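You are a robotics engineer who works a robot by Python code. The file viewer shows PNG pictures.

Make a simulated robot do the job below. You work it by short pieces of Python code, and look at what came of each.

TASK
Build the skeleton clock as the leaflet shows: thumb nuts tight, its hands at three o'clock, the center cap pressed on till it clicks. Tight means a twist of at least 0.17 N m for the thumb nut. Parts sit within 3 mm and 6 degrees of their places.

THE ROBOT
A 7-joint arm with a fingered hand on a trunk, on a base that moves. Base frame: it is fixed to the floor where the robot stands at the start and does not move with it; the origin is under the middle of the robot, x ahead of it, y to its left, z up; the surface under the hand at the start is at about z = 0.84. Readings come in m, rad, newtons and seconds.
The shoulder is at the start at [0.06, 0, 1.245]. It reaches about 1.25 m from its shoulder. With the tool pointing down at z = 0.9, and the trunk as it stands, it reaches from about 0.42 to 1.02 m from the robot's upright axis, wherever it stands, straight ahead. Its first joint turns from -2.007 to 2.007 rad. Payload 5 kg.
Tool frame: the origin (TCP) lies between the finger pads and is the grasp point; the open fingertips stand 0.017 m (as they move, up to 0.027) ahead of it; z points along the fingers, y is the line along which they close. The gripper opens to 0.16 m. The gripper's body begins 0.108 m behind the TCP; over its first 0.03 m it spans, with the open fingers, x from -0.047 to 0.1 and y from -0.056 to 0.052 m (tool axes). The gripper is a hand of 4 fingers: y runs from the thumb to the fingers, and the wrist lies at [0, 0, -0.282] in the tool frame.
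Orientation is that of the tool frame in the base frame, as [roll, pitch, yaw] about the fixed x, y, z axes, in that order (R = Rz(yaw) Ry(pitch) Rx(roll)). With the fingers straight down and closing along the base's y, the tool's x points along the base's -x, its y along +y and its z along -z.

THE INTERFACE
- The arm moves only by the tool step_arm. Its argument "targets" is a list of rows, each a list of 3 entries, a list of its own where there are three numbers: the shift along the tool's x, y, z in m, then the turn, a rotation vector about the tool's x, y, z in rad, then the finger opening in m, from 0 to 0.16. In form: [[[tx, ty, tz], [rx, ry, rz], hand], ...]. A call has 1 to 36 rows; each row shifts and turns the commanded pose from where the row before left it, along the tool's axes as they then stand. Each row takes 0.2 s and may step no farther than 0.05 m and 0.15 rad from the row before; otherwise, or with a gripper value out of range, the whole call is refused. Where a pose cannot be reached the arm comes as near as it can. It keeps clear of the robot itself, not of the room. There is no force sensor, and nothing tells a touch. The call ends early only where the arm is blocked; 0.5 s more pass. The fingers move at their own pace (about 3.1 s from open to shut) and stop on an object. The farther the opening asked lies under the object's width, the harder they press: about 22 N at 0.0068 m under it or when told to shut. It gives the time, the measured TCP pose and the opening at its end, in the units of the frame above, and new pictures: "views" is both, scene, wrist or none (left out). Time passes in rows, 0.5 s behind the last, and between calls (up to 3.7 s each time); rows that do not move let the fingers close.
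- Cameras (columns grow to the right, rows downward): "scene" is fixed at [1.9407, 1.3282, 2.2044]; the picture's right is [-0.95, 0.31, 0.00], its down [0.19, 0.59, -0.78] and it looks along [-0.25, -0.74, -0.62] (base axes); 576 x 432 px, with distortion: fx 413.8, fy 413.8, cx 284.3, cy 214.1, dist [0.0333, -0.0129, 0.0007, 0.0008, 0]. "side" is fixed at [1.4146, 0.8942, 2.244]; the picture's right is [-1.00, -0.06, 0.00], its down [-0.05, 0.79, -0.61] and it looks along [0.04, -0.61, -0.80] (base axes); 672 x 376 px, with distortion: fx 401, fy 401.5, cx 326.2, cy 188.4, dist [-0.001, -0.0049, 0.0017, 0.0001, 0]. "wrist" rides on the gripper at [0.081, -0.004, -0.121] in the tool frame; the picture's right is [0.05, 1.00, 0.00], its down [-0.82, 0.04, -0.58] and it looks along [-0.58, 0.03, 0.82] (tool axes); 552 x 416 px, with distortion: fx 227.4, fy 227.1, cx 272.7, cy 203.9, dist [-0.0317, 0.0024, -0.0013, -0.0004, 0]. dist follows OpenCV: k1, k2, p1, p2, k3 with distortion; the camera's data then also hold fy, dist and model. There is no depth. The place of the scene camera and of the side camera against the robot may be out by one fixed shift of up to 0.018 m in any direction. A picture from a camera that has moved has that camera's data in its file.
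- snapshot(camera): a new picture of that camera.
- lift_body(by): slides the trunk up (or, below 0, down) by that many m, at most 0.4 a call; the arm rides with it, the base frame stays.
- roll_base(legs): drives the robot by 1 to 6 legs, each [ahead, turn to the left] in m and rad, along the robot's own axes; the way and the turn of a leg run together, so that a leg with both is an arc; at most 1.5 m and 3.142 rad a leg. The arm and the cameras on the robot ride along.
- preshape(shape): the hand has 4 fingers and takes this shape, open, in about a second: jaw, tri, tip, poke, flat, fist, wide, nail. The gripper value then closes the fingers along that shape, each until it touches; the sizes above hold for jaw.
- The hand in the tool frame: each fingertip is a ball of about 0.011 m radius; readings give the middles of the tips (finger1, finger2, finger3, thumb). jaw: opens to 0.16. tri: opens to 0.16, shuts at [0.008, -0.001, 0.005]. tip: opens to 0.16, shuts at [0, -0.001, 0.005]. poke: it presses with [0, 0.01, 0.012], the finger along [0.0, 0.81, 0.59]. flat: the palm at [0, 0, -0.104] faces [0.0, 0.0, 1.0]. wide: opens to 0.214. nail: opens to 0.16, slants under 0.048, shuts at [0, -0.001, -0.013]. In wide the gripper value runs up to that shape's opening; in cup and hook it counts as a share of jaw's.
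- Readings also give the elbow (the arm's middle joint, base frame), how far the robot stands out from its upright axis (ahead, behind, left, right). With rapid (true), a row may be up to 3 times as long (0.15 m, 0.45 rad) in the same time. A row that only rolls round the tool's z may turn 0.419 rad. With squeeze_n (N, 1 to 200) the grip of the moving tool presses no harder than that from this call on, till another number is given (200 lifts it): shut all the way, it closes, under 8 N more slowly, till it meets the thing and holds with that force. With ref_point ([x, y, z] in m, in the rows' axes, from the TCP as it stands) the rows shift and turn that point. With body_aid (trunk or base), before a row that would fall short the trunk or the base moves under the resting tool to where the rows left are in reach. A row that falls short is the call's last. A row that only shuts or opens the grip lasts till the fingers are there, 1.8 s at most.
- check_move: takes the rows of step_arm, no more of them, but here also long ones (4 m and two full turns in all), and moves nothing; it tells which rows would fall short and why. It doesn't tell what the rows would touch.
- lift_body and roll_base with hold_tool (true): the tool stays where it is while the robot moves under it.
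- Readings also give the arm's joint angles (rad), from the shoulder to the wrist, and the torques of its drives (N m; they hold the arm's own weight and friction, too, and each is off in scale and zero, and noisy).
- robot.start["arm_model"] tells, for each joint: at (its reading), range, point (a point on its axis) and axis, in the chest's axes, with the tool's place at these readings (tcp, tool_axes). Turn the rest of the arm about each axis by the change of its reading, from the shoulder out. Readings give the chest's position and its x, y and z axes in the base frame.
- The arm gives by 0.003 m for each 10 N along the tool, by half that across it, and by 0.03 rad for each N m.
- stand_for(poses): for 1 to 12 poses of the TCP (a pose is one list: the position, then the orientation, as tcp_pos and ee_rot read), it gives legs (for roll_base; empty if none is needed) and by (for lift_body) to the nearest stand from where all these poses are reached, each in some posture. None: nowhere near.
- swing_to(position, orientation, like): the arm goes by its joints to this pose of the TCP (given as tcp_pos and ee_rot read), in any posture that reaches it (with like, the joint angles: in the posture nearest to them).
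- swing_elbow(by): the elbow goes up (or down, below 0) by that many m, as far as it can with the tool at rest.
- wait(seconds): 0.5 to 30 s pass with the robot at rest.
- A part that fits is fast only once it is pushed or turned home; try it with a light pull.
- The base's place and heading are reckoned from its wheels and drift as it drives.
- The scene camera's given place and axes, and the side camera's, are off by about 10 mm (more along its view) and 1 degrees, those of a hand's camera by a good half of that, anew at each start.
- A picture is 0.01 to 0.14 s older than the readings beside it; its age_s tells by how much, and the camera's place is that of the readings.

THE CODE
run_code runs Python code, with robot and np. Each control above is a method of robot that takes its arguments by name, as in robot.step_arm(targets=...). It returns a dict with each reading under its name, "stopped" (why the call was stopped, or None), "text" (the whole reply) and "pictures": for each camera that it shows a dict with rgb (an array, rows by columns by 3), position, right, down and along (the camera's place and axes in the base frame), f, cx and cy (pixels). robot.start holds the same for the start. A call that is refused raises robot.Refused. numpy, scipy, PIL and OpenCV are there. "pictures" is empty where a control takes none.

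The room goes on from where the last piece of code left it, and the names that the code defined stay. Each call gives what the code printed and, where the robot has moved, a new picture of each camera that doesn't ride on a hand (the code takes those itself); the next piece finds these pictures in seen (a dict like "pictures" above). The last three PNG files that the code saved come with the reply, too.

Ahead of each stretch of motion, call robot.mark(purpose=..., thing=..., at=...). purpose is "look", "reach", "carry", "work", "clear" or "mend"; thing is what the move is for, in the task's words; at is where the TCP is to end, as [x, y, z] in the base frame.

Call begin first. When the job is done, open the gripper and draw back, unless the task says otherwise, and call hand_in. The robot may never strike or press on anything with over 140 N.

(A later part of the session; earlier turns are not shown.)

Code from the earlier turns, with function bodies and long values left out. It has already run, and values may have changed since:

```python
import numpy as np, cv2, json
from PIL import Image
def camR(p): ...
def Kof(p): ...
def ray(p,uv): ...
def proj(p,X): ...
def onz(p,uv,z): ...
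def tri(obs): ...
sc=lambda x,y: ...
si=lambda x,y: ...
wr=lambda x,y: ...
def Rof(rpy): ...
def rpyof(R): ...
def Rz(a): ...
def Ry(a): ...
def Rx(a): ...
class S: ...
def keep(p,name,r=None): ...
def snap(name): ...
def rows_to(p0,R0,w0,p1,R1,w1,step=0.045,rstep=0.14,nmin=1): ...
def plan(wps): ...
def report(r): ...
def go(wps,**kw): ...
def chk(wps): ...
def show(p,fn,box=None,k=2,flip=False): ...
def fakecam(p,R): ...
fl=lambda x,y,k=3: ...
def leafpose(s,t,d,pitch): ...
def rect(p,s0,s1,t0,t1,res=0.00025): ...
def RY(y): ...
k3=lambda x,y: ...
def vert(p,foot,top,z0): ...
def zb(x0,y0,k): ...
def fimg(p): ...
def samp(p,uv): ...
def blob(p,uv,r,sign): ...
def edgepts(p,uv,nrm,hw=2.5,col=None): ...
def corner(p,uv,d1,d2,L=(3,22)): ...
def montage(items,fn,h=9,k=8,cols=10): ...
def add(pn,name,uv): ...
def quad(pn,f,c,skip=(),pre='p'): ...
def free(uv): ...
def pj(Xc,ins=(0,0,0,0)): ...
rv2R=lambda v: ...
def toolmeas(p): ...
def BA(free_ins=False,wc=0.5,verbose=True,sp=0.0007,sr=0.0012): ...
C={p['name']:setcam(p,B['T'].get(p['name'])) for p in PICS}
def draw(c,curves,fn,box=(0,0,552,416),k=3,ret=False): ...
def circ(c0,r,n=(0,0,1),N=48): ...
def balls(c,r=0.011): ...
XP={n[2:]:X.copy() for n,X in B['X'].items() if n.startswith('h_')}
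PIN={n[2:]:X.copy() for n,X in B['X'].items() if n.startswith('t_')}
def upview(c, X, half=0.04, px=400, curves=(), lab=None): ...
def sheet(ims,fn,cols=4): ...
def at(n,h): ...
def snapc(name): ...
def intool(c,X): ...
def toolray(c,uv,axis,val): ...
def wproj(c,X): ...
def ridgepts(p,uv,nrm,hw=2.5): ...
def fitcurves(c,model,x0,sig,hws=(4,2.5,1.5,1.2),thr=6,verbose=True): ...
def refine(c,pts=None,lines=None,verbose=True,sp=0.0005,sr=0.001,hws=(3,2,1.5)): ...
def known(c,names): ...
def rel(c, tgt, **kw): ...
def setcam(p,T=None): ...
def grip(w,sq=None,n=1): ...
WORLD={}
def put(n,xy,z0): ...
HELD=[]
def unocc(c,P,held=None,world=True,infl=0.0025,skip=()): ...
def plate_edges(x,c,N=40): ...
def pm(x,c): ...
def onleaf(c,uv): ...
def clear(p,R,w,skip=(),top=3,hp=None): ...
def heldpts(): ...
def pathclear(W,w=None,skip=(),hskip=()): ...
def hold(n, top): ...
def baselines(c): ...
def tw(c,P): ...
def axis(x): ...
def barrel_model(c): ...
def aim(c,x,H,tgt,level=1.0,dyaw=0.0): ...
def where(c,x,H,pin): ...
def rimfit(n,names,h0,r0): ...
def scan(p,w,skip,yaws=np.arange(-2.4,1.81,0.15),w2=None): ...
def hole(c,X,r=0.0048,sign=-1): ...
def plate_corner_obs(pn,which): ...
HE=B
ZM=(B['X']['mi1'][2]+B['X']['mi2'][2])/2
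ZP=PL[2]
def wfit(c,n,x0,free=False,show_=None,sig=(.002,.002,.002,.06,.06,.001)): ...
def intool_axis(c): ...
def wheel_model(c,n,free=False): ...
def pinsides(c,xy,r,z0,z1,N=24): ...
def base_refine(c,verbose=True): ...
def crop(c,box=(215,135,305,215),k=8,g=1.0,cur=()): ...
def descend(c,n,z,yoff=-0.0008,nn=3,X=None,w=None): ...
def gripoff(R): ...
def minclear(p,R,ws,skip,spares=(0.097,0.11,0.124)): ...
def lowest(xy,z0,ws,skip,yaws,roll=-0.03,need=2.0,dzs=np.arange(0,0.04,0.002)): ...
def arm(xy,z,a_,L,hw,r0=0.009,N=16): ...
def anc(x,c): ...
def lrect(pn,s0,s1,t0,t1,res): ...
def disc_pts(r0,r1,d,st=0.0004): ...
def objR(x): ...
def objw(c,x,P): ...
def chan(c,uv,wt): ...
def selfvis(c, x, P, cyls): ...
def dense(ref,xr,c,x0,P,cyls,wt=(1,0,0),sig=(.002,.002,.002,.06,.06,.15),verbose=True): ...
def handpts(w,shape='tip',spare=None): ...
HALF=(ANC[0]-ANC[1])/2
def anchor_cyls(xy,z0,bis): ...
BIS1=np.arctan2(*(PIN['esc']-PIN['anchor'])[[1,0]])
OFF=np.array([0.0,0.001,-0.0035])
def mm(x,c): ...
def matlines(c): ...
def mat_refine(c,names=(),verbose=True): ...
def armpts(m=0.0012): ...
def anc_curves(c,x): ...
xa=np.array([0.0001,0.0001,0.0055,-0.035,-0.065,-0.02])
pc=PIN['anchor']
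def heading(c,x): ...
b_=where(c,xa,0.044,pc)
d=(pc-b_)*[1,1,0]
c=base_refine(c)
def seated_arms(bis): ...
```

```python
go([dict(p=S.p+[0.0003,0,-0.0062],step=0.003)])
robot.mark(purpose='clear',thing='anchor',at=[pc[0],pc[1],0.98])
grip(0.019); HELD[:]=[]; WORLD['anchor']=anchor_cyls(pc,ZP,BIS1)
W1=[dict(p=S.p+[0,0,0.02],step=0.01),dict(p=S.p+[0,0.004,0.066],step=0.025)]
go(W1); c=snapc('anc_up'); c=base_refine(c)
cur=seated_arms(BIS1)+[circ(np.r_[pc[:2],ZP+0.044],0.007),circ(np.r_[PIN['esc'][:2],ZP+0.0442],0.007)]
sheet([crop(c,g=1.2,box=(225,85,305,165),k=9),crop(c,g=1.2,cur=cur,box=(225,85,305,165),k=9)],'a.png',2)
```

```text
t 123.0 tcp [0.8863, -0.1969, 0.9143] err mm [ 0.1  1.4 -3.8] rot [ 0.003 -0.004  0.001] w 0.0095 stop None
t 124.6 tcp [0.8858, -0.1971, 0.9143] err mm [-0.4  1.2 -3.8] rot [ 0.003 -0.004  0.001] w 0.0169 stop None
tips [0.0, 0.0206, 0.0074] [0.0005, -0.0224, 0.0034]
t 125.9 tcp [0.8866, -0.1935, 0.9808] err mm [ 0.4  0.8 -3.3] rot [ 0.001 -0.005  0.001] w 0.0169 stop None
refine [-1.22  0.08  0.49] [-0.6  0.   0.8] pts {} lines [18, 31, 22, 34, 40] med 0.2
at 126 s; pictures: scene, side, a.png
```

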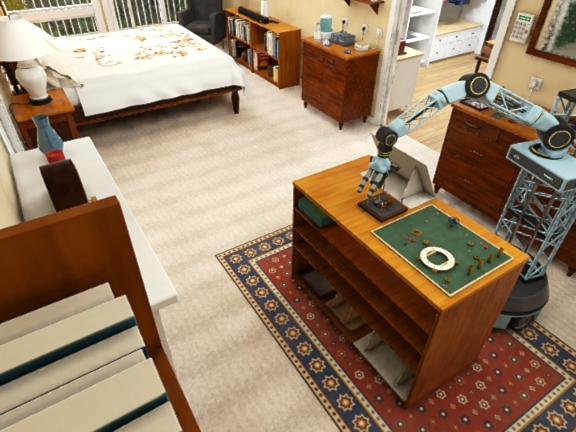

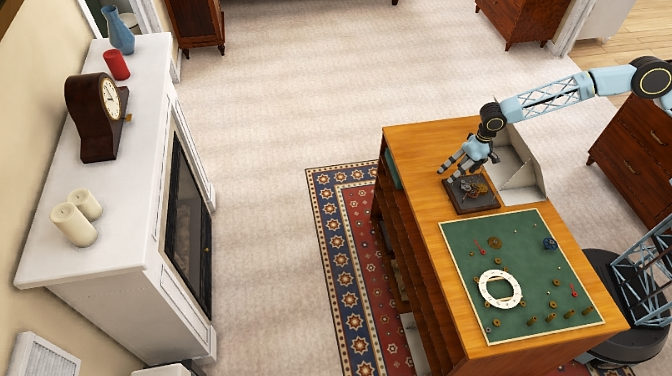

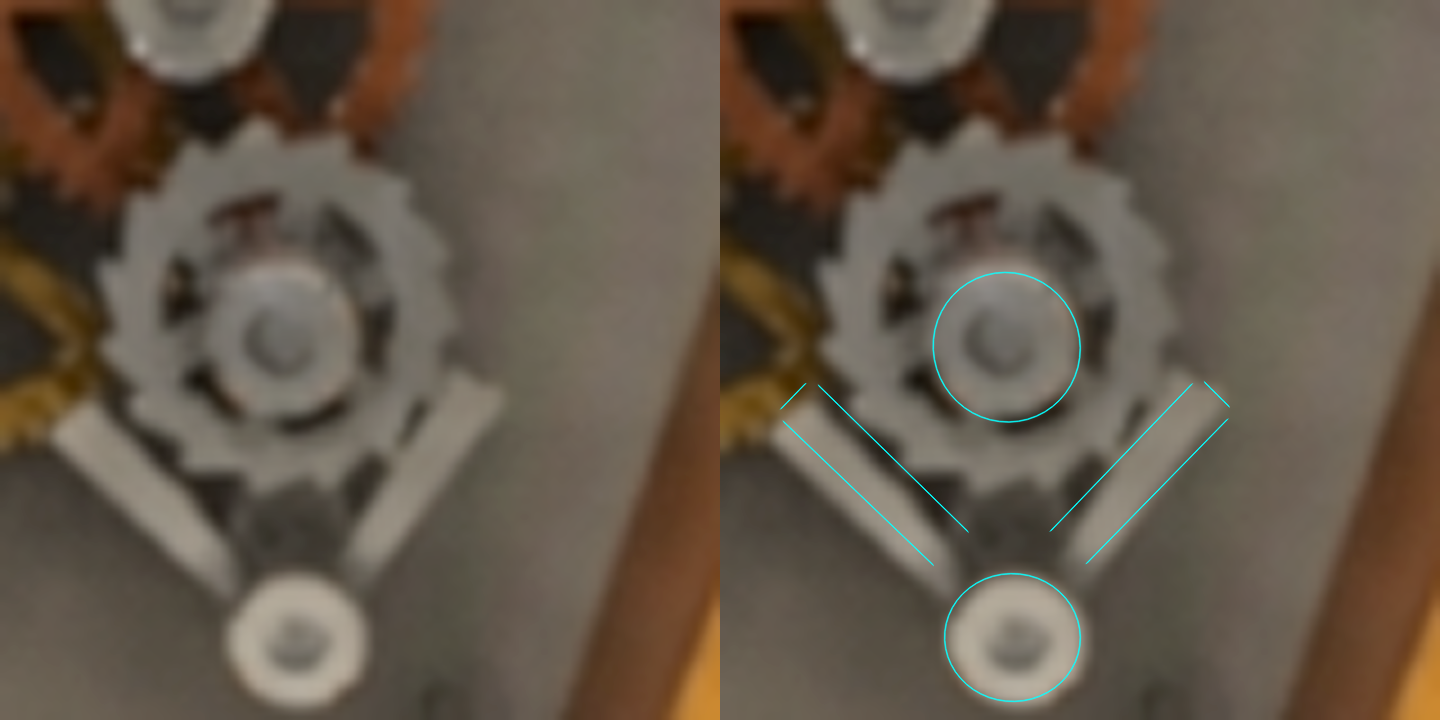

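```python
import inspect
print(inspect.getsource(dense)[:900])
print(HE)
for cam in ('scene','side'):
    r=robot.snapshot(camera=cam); p=r['pictures'][cam]
    Image.fromarray(cv2.resize(p['rgb'],None,fx=2,fy=2,interpolation=cv2.INTER_CUBIC)).save(f'/tmp/{cam}_now.png')
c=C['mat1']; Image.fromarray(np.hstack([cv2.resize(C[n]['rgb'],None,fx=1.7,fy=1.7,interpolation=cv2.INTER_CUBIC) for n in ('mat1','mat2')])).save('/tmp/mats.png')
print(S.last['text'])
```

```text
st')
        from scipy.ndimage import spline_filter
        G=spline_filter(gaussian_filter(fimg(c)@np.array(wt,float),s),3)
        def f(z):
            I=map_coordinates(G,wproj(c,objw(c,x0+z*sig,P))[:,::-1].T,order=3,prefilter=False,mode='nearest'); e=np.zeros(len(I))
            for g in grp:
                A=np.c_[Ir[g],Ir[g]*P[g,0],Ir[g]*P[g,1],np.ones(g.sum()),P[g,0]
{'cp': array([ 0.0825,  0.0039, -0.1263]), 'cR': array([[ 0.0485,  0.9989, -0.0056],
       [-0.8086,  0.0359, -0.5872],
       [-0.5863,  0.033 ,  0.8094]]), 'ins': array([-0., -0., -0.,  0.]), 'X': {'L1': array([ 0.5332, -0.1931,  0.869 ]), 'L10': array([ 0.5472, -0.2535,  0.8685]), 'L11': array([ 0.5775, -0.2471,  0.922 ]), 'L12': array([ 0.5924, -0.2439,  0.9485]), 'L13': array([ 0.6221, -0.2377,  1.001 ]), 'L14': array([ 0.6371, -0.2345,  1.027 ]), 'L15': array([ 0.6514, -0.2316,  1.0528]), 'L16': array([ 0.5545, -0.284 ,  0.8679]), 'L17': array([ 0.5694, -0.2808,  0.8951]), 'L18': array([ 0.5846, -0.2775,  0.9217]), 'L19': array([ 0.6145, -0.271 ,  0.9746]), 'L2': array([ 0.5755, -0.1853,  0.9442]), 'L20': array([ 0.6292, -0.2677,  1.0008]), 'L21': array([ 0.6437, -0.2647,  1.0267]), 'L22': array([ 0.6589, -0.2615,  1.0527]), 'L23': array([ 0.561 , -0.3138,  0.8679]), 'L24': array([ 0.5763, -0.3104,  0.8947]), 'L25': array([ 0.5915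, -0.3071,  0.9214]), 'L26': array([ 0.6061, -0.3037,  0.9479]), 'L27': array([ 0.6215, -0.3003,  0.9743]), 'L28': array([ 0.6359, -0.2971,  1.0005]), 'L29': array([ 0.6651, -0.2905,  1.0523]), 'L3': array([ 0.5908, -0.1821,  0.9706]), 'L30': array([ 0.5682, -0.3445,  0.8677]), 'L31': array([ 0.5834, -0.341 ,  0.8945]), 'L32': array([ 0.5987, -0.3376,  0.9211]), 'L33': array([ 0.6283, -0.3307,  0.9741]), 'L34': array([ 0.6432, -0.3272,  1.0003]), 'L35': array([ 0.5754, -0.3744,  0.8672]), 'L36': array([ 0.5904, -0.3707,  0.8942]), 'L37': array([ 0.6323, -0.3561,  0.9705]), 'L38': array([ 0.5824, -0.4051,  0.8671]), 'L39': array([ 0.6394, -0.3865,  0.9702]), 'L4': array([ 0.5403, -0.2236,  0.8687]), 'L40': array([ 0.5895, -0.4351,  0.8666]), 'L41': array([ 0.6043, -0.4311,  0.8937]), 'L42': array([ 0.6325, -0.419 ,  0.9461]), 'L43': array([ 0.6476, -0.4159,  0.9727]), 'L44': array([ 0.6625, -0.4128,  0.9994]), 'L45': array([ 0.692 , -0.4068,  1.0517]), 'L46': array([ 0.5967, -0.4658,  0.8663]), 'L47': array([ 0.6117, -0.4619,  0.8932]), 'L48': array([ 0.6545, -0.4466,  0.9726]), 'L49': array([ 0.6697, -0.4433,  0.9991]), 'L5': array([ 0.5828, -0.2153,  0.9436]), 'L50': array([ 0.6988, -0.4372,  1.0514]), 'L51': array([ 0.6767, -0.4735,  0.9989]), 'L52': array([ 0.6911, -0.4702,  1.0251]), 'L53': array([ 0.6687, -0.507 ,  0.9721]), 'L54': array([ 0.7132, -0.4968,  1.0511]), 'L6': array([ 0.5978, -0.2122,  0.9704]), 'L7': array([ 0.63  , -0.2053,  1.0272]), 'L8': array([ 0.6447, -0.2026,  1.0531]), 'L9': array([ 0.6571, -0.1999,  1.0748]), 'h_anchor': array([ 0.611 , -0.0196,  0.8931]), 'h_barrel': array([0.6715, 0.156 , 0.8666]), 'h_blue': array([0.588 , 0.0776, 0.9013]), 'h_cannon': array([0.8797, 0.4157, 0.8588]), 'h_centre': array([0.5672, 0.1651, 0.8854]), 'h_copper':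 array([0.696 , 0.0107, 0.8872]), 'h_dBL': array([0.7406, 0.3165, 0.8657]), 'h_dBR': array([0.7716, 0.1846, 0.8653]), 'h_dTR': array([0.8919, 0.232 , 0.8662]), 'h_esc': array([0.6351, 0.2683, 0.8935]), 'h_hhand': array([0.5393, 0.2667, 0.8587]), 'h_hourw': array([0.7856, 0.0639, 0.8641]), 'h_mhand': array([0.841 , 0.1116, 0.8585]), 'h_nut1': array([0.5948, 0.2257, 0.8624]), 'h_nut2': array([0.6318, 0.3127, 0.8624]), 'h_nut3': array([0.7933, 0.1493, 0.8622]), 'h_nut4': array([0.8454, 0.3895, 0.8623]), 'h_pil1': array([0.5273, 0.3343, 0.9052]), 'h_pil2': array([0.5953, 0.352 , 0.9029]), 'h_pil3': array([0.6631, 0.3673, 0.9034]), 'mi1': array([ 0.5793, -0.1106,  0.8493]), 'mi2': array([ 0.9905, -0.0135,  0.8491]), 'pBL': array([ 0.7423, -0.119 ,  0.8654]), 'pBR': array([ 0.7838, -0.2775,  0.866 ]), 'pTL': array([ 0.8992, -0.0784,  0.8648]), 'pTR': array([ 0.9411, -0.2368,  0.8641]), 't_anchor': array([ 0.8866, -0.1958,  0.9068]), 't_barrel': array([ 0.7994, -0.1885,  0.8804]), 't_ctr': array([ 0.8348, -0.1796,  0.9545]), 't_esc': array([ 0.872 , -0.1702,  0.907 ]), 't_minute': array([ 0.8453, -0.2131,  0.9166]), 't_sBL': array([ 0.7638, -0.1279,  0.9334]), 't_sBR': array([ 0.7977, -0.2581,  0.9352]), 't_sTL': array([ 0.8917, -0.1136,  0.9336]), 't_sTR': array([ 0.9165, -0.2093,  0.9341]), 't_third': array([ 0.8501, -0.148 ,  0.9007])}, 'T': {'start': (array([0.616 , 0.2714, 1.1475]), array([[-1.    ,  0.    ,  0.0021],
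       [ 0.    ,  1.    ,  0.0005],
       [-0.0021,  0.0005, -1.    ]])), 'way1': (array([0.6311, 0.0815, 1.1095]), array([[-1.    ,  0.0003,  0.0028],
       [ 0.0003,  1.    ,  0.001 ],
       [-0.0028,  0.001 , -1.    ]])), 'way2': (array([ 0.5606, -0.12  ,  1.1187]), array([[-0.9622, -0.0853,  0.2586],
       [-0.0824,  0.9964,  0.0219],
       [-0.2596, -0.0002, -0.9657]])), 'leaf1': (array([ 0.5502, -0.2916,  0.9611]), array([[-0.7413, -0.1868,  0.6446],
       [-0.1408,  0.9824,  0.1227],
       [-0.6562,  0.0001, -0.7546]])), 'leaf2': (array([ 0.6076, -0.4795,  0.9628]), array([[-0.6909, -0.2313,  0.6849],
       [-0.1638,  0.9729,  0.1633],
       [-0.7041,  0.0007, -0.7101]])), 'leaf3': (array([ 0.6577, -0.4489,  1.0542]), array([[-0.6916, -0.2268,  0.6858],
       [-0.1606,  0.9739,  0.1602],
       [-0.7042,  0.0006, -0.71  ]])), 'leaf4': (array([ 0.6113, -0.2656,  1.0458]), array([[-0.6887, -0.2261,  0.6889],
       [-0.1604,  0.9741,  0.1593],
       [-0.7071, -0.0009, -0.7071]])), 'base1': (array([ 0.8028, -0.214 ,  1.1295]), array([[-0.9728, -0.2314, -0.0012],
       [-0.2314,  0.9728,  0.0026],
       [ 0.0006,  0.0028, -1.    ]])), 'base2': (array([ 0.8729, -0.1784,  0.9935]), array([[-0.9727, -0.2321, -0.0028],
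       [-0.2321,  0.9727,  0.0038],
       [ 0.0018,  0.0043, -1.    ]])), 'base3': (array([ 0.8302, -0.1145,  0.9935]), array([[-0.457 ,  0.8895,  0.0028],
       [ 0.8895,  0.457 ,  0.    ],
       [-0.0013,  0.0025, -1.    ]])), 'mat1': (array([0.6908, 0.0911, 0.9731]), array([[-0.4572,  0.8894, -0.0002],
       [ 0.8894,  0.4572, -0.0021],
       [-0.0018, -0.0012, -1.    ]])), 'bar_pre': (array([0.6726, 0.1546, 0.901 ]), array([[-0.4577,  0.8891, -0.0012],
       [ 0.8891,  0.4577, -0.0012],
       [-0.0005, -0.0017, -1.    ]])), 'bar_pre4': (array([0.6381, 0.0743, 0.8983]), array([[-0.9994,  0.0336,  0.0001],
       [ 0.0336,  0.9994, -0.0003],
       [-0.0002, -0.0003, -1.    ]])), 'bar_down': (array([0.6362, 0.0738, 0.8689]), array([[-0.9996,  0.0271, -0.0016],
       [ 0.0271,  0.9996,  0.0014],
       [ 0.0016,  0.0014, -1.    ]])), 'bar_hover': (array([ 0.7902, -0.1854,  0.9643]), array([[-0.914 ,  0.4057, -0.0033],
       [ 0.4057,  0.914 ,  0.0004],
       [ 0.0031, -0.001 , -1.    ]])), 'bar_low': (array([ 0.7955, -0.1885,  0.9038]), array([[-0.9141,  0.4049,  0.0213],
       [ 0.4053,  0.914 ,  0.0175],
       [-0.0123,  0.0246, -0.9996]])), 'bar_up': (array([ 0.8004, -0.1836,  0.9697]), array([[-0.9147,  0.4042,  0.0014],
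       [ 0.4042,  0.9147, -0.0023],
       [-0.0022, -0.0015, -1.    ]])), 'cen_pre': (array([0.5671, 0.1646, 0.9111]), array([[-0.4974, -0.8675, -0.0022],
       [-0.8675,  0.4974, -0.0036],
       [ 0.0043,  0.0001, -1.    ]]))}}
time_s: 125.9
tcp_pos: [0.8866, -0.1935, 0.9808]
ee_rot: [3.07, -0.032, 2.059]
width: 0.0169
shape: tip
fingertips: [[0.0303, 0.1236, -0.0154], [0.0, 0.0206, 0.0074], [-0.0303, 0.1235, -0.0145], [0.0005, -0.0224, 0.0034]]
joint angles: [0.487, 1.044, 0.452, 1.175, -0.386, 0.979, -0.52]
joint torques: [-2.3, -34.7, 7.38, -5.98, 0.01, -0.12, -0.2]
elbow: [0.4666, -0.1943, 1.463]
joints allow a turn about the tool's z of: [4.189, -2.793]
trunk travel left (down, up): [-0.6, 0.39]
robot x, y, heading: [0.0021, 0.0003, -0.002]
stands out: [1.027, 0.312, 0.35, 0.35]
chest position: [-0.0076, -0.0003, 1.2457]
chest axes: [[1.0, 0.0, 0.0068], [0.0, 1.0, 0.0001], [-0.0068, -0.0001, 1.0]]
at 126 s; pictures: scene_now.png, side_now.png, mats.png
```

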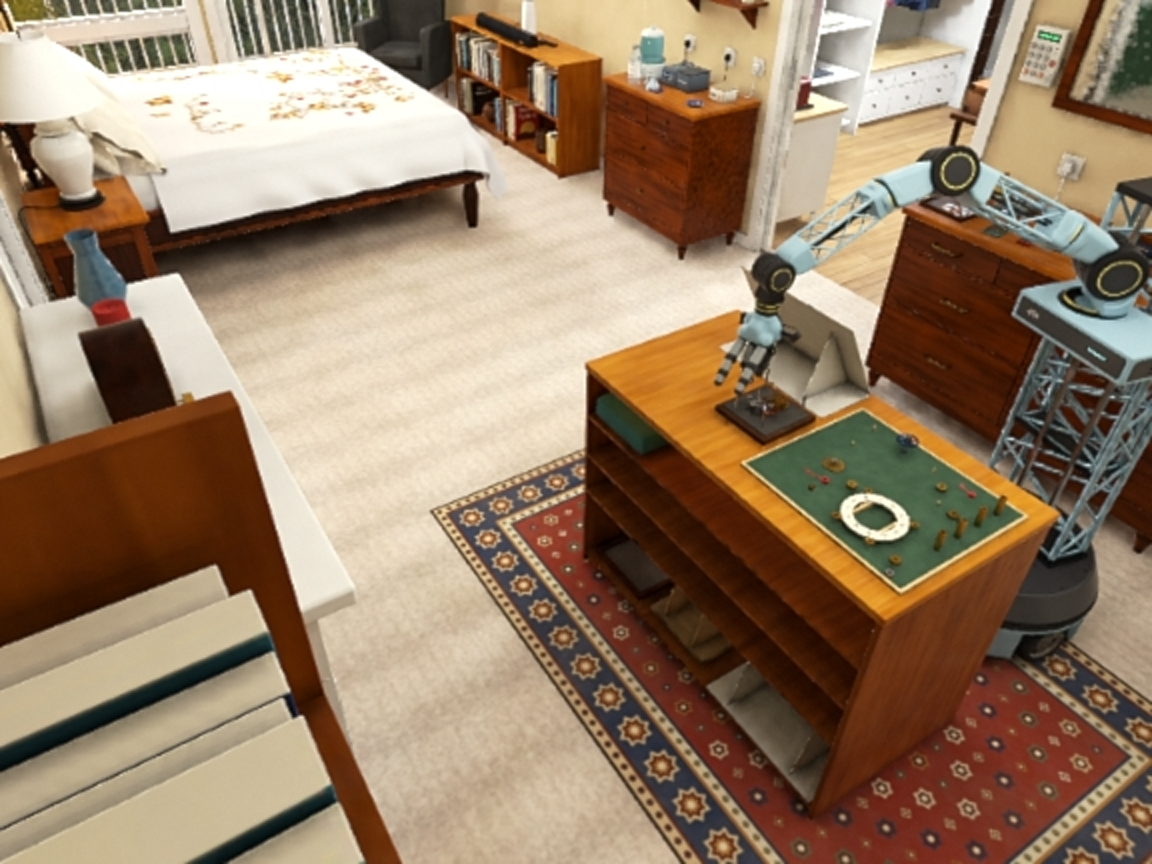

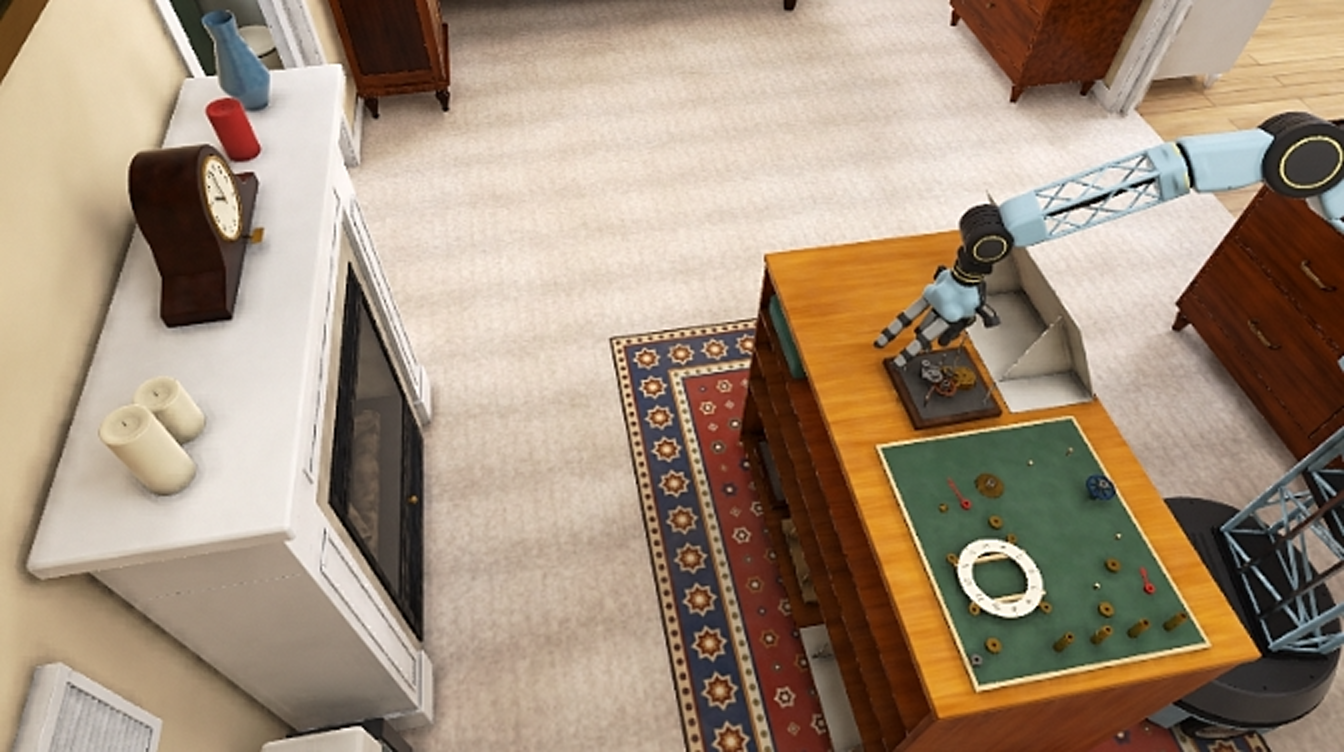

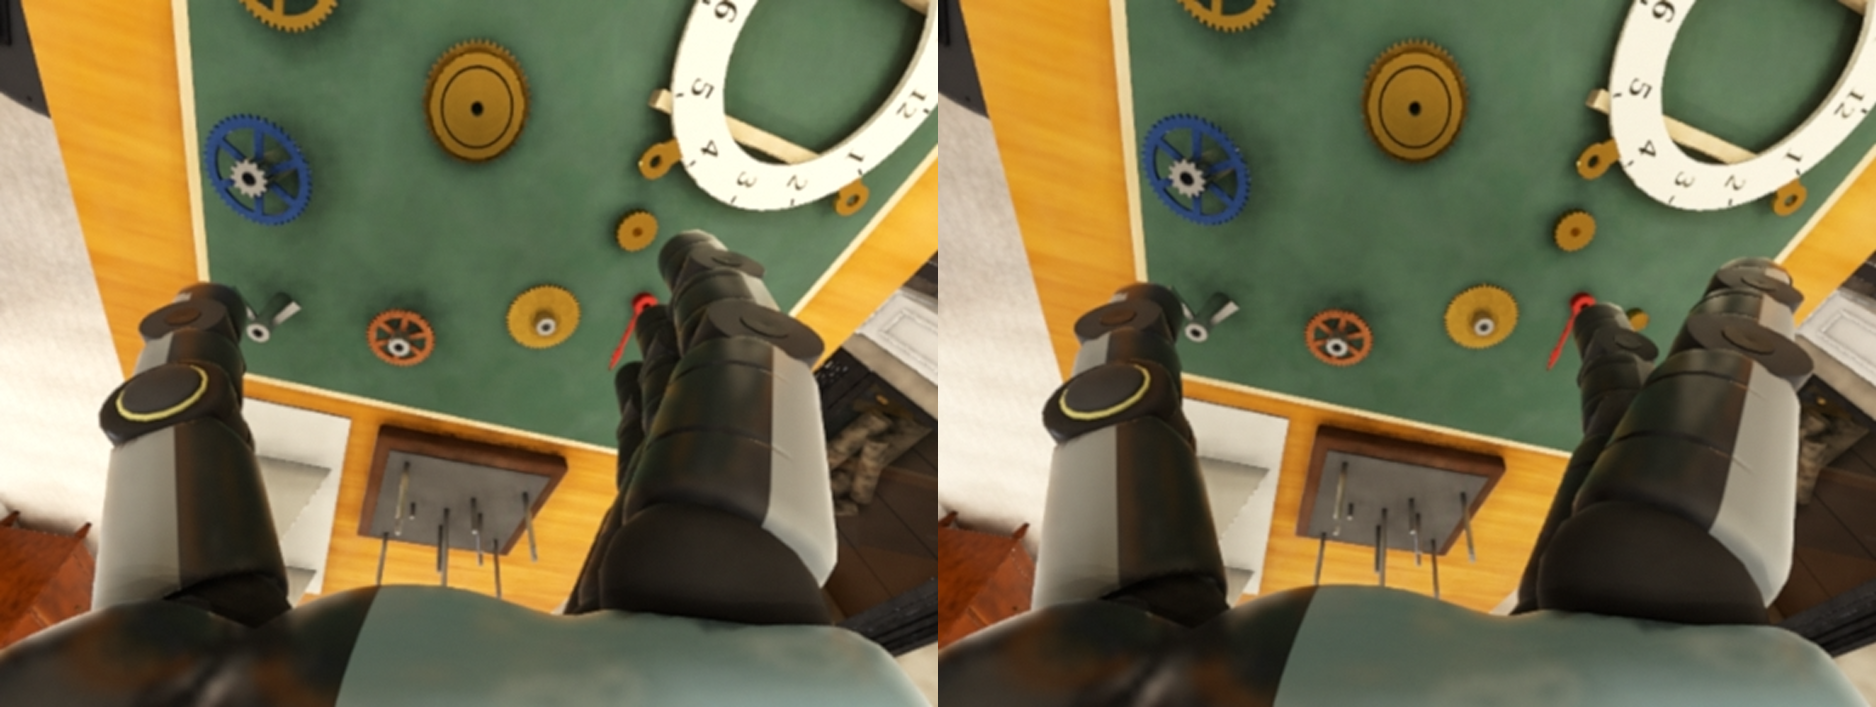

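```python
ims=[lrect(n,-0.012,0.412,-0.02,0.295,0.0005) for n in ('leaf1','leaf2','leaf3','leaf4')]
sheet(ims,'/tmp/leaf.png',2)
c=snapc('now0'); show(c,'/tmp/now0.png',k=2.5)
```

```text
at 126 s; pictures: leaf.png, now0.png
```

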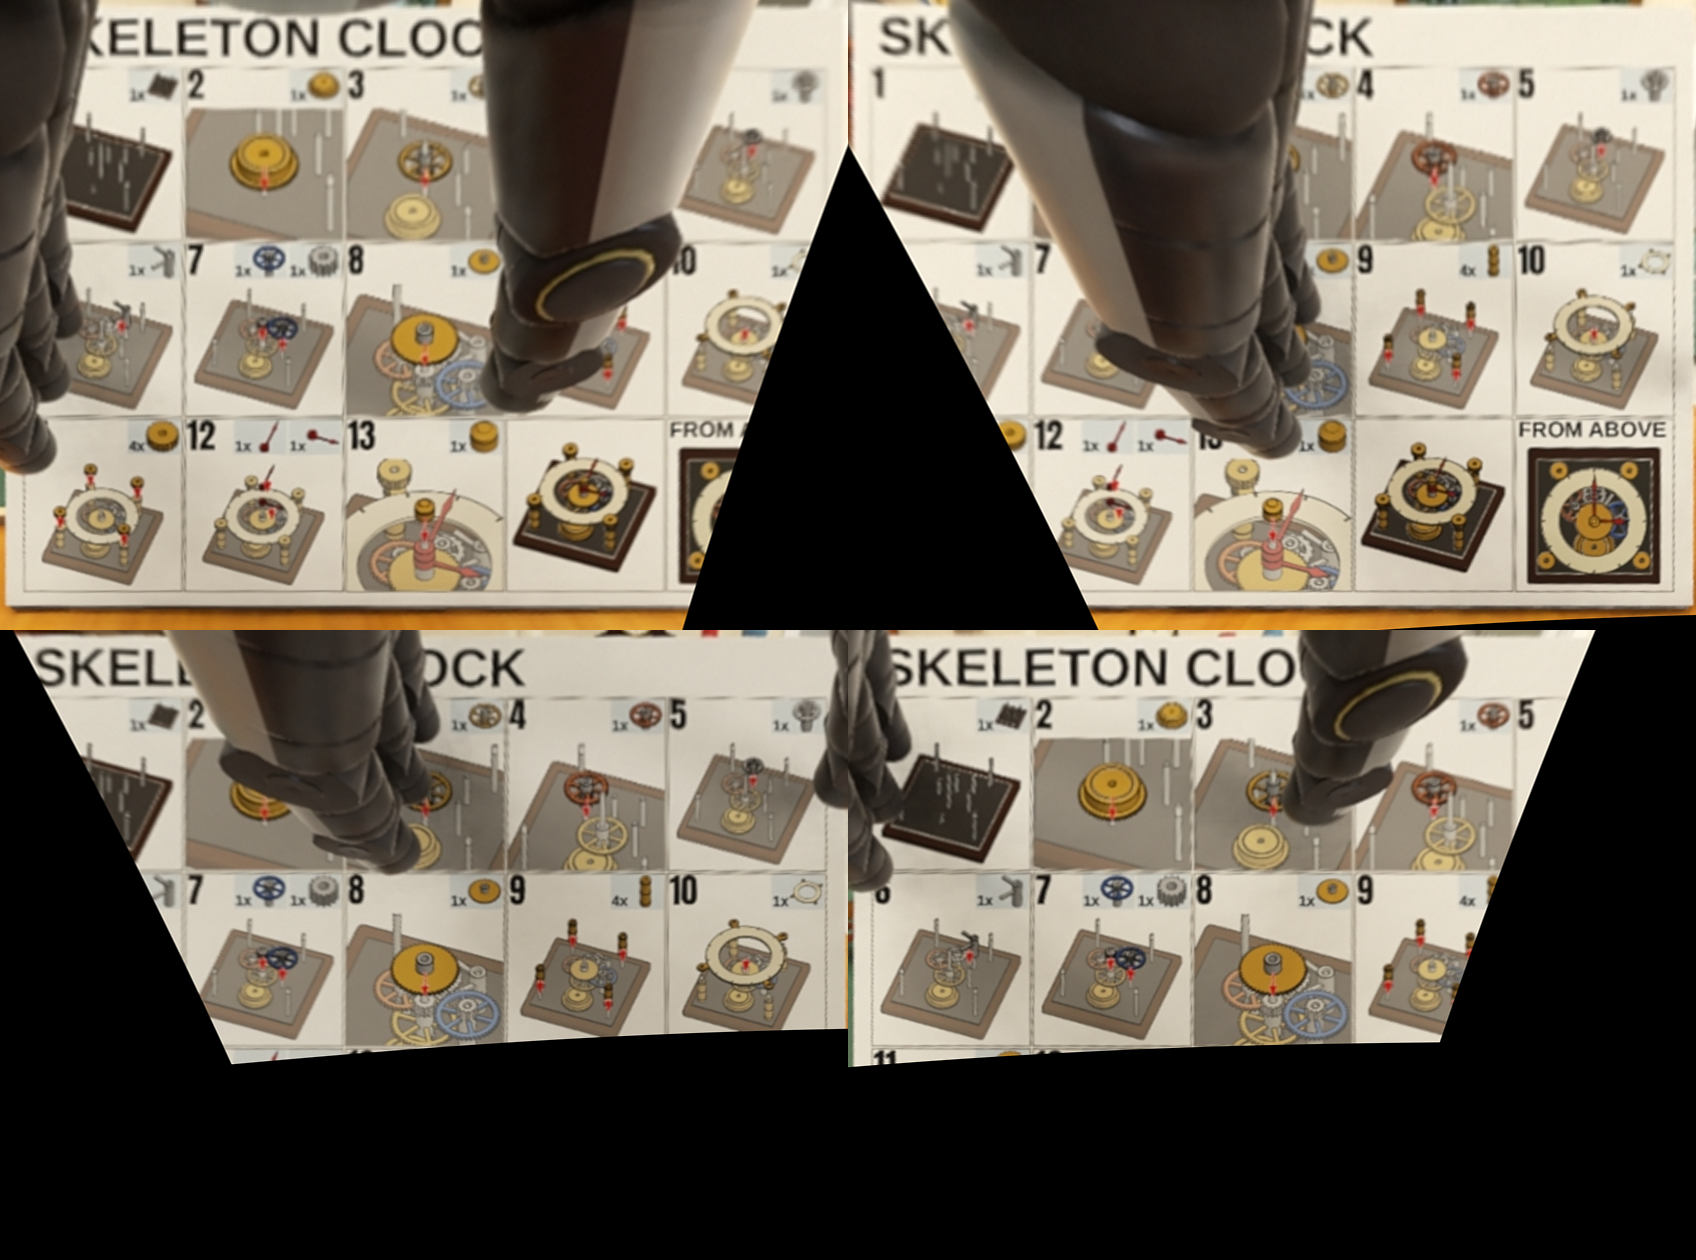

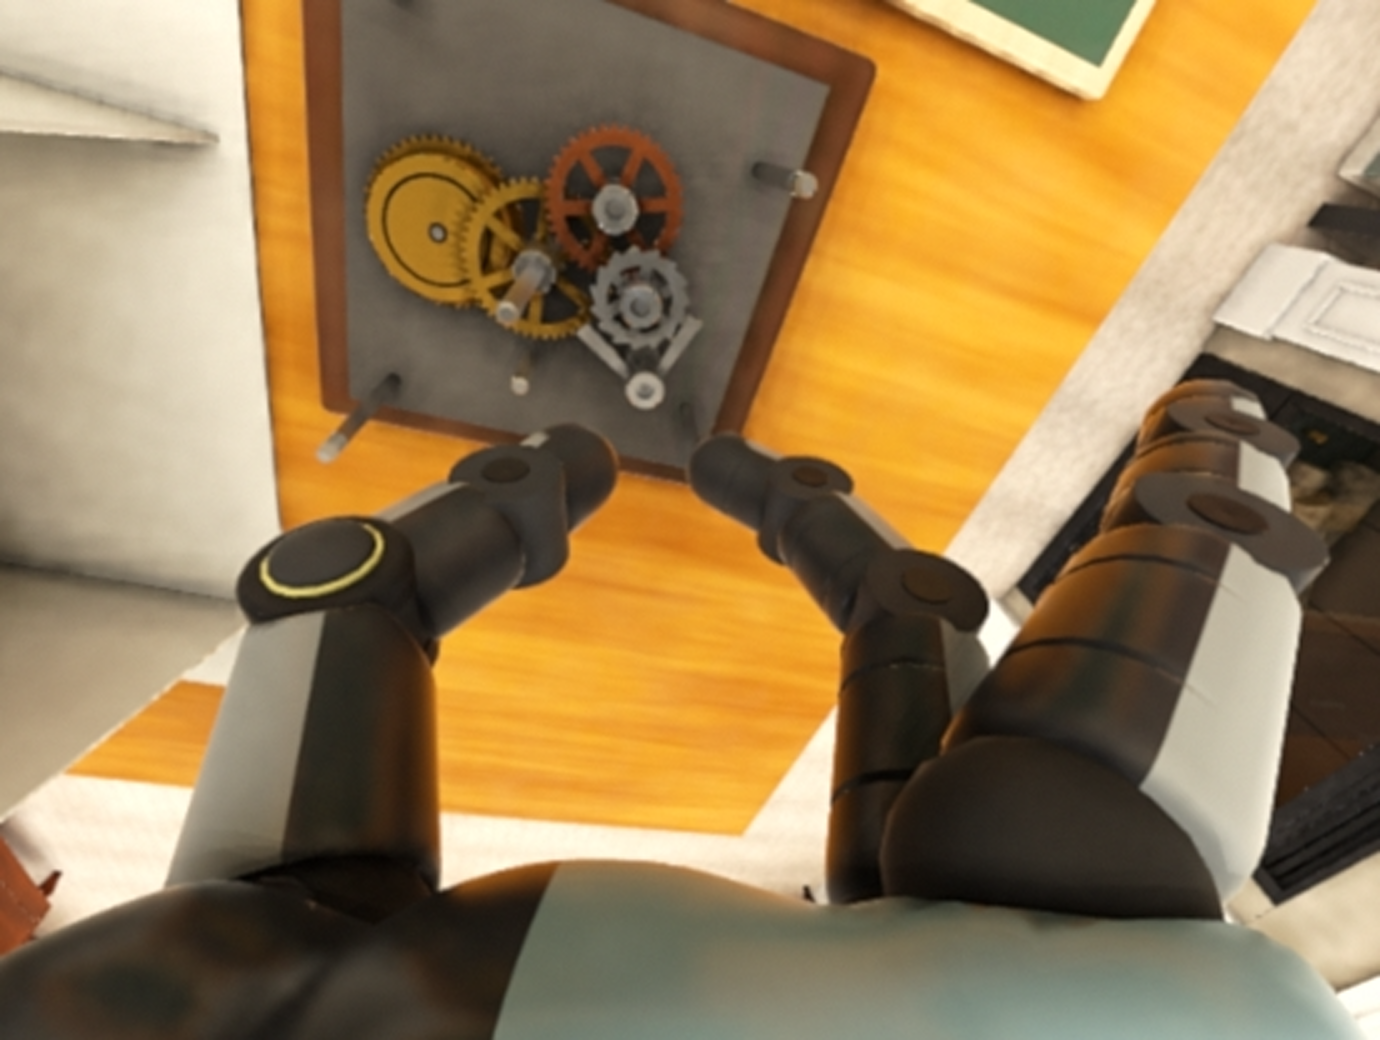

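```python
r=robot.snapshot(camera='side'); sn=r['pictures']['side']
A=[cv2.resize(p_['rgb'][200:355,430:615],None,fx=5,fy=5,interpolation=cv2.INTER_CUBIC) for p_ in (P_side,sn)]
sheet(A,'/tmp/cmp.png',2)
# all stored views of the cannon
ims=[]
for n,c in C.items():
    uv=wproj(c,XP['cannon'])[0]
    if 10<uv[0]<542 and 10<uv[1]<330 and (XP['cannon']-c['position'])@c['along']>0.05 and unocc(c,XP['cannon'],held=[],world=False)[0]:
        ims.append((np.linalg.norm(XP['cannon']-c['position']),upview(c,XP['cannon'],0.03,240,[XP['cannon'][None]])))
ims.sort(key=lambda a:a[0]); print(len(ims),[round(a[0],2) for a in ims])
sheet([a[1] for a in ims[:8]],'/tmp/can.png',4)
print(clear(S.p,S.R,0.16,top=4))
for yw in (-0.6,-0.3,0,0.3,0.6): print(yw,clear(np.r_[XP['cannon'][:2],ZM+0.02],RY(yw),0.03,skip=['cannon'],top=3))
for yw in np.arange(-2,1.3,0.2): print(round(yw,1),minclear(np.r_[PIN['ctr'][:2],ZP+0.036+0.02],RY(yw),(0.017,0.03),['pin_ctr','centre']))
```

```text
2 [np.float64(0.56), np.float64(1.02)]
[(27.9, 'pin_sBR', 'tnail'), (53.2, 'pin_ctr', 'th0'), (59.9, 'pin_minute', 'tnail'), (77.6, 'pin_sTR', 'f20')]
-0.6 [(-5.2, 'nut4', 'th0'), (28.3, 'dial', 'th1'), (93.8, 'pil4', 'th1')]
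-0.3 [(1.9, 'nut4', 'th0'), (28.1, 'dial', 'th1'), (108.1, 'pil4', 'cam')]
0 [(10.3, 'nut4', 'th0'), (31.7, 'dial', 'th1'), (96.7, 'pil4', 'cam')]
0.3 [(18.6, 'nut4', 'th0'), (38.5, 'dial', 'th0'), (93.8, 'pil4', 'cam')]
0.6 [(26.3, 'nut4', 'th0'), (47.2, 'dial', 'th0'), (95.0, 'pil4', 'f11')]
-2.0 (-0.2, 'anchor', 'fnail')
-1.8 (-0.2, 'anchor', 'fnail')
-1.6 (-6.4, 'pin_sTR', 'f30')
-1.4 (-3.9, 'esc', 'fnail')
-1.2 (-3.4, 'esc', 'fnail')
-1.0 (-6.0, 'pin_sTL', 'f10')
-0.8 (0.3, 'copper', 'fnail')
-0.6 (-2.2, 'copper', 'fnail')
-0.4 (-6.4, 'pin_sTL', 'f30')
-0.2 (-1.3, 'copper', 'fnail')
-0.0 (-3.1, 'pin_minute', 'th0')
0.2 (-7.3, 'pin_minute', 'th0')
0.4 (-7.7, 'pin_minute', 'th0')
0.6 (-6.7, 'pin_sBL', 'f10')
0.8 (1.4, 'pin_minute', 'th0')
1.0 (1.7, 'anchor', 'tnail')
1.2 (-5.3, 'pin_sBL', 'f30')
at 126 s; pictures: cmp.png, can.png
```

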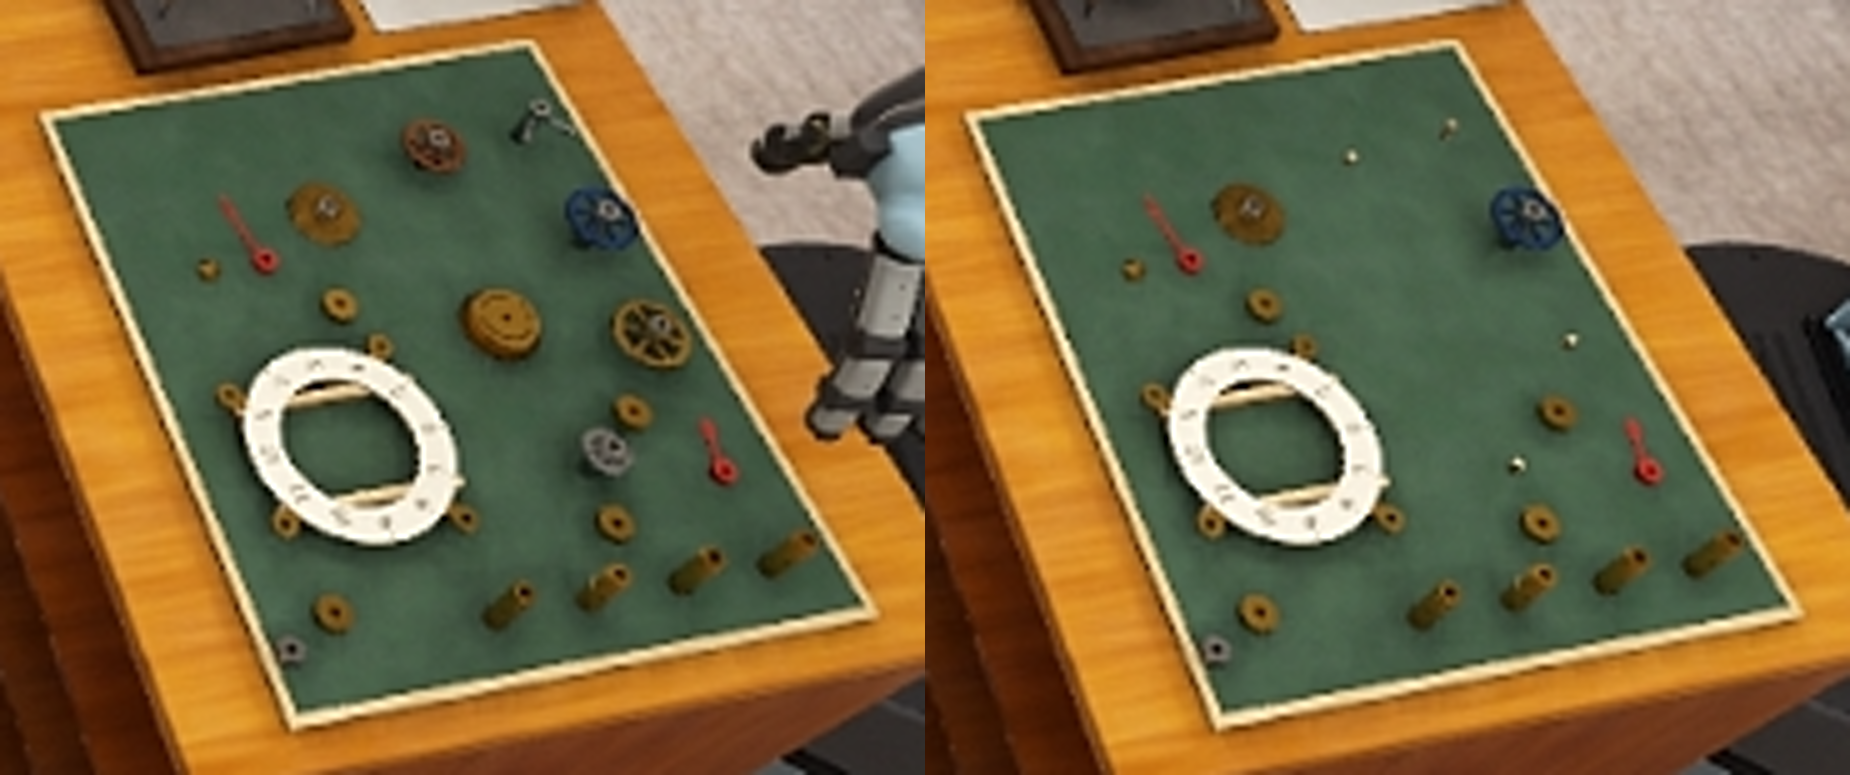

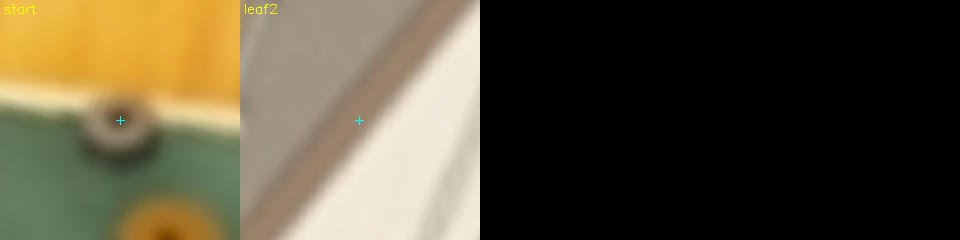

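```python
HELD[:]=[]
tgt=np.r_[XP['cannon'][:2],ZM+0.05]
robot.mark(purpose='reach',thing='cannon pinion',at=[float(v) for v in np.r_[XP['cannon'][:2],ZM+0.005]])
r=robot.preshape(shape='nail'); S.last=r; S.w=0.16; print(r['width'],r['fingertips'],r['tcp_pos'])
W=[dict(p=[0.878,0.30,0.955],R=RY(0.15),w=0.028),dict(p=tgt-OFF,R=RY(0.3),w=0.028,step=0.035)]
chk(W)
r=go(W); print(r['fingertips'])
c=snapc('can_pre'); show(c,'/tmp/a.png',k=2.5)
```

```text
0.1599 [[0.0303, 0.1236, -0.0154], [-0.0006, 0.0886, 0.0067], [-0.0303, 0.1235, -0.0145], [-0.0004, -0.0888, 0.0065]] [0.8866, -0.1935, 0.9808]
every row is in reach
fingertips at the last pose, as now bent (base frame): [[0.814, 0.526, 0.914], [0.853, 0.501, 0.892], [0.871, 0.543, 0.914], [0.906, 0.331, 0.893]]
t 131.4 tcp [0.8786, 0.4166, 0.8997] err mm [-1.1  1.9 -3. ] rot [-0.002 -0.     0.002] w 0.0293 stop None
[[0.0303, 0.1236, -0.0154], [-0.0002, 0.0249, -0.0115], [-0.0303, 0.1235, -0.0145], [0.0, -0.0269, -0.0144]]
at 131 s; pictures: scene, side, a.png
```

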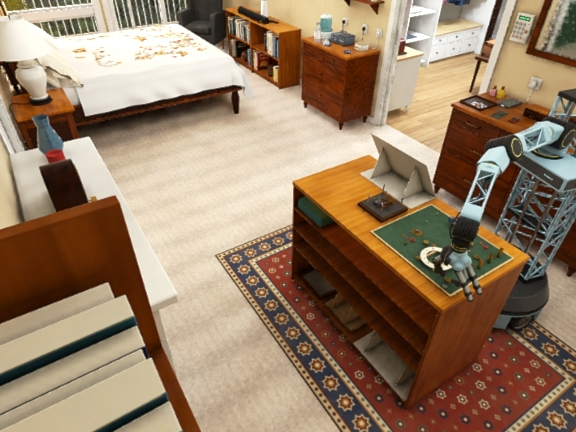

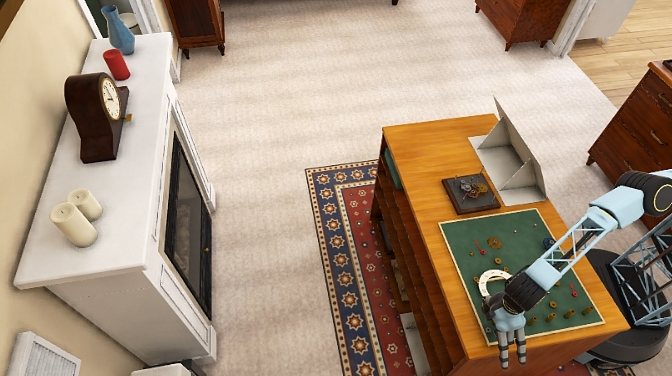

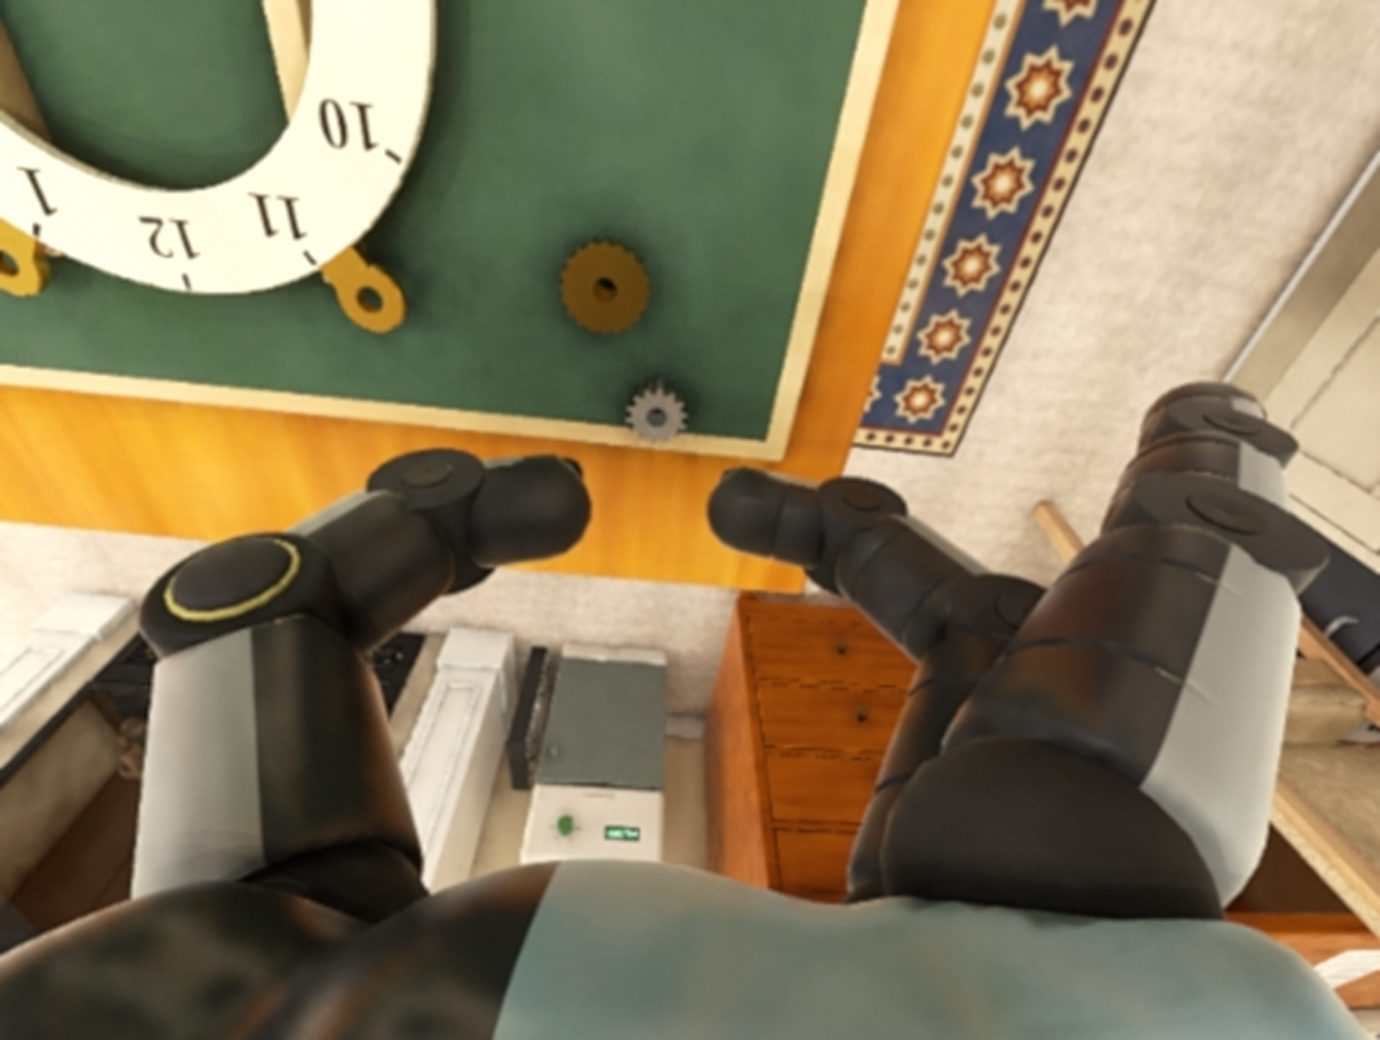

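```python
c=C['can_pre']; print(c['T'])
uv=hole(c,XP['cannon'],r=0.004); X=onz(c,uv,XP['cannon'][2]); print(uv,X,intool(c,X))
ft=np.array(S.last['fingertips'])
cur=[circ(X,0.0085),circ(X,0.0032),circ(np.r_[X[:2],ZM],0.0085),(tw(c,ft[1])[None],(255,0,0)),(tw(c,ft[3])[None],(255,0,0))]
Image.fromarray(crop(c,(140,140,380,250),6,1.8,cur)).save('/tmp/a.png')
Image.fromarray(crop(c,(240,145,285,190),20,1.3,[X[None]])).save('/tmp/b.png')
```

```text
(array([0.8786, 0.4161, 0.8994]), array([[-0.9549, -0.297 ,  0.0014],
       [-0.297 ,  0.9549, -0.0018],
       [-0.0008, -0.0022, -1.    ]]))
[262.2035 165.6653] [0.8791 0.4165 0.8588] [-0.0006  0.0003  0.0406]
at 131 s; pictures: a.png, b.png
```

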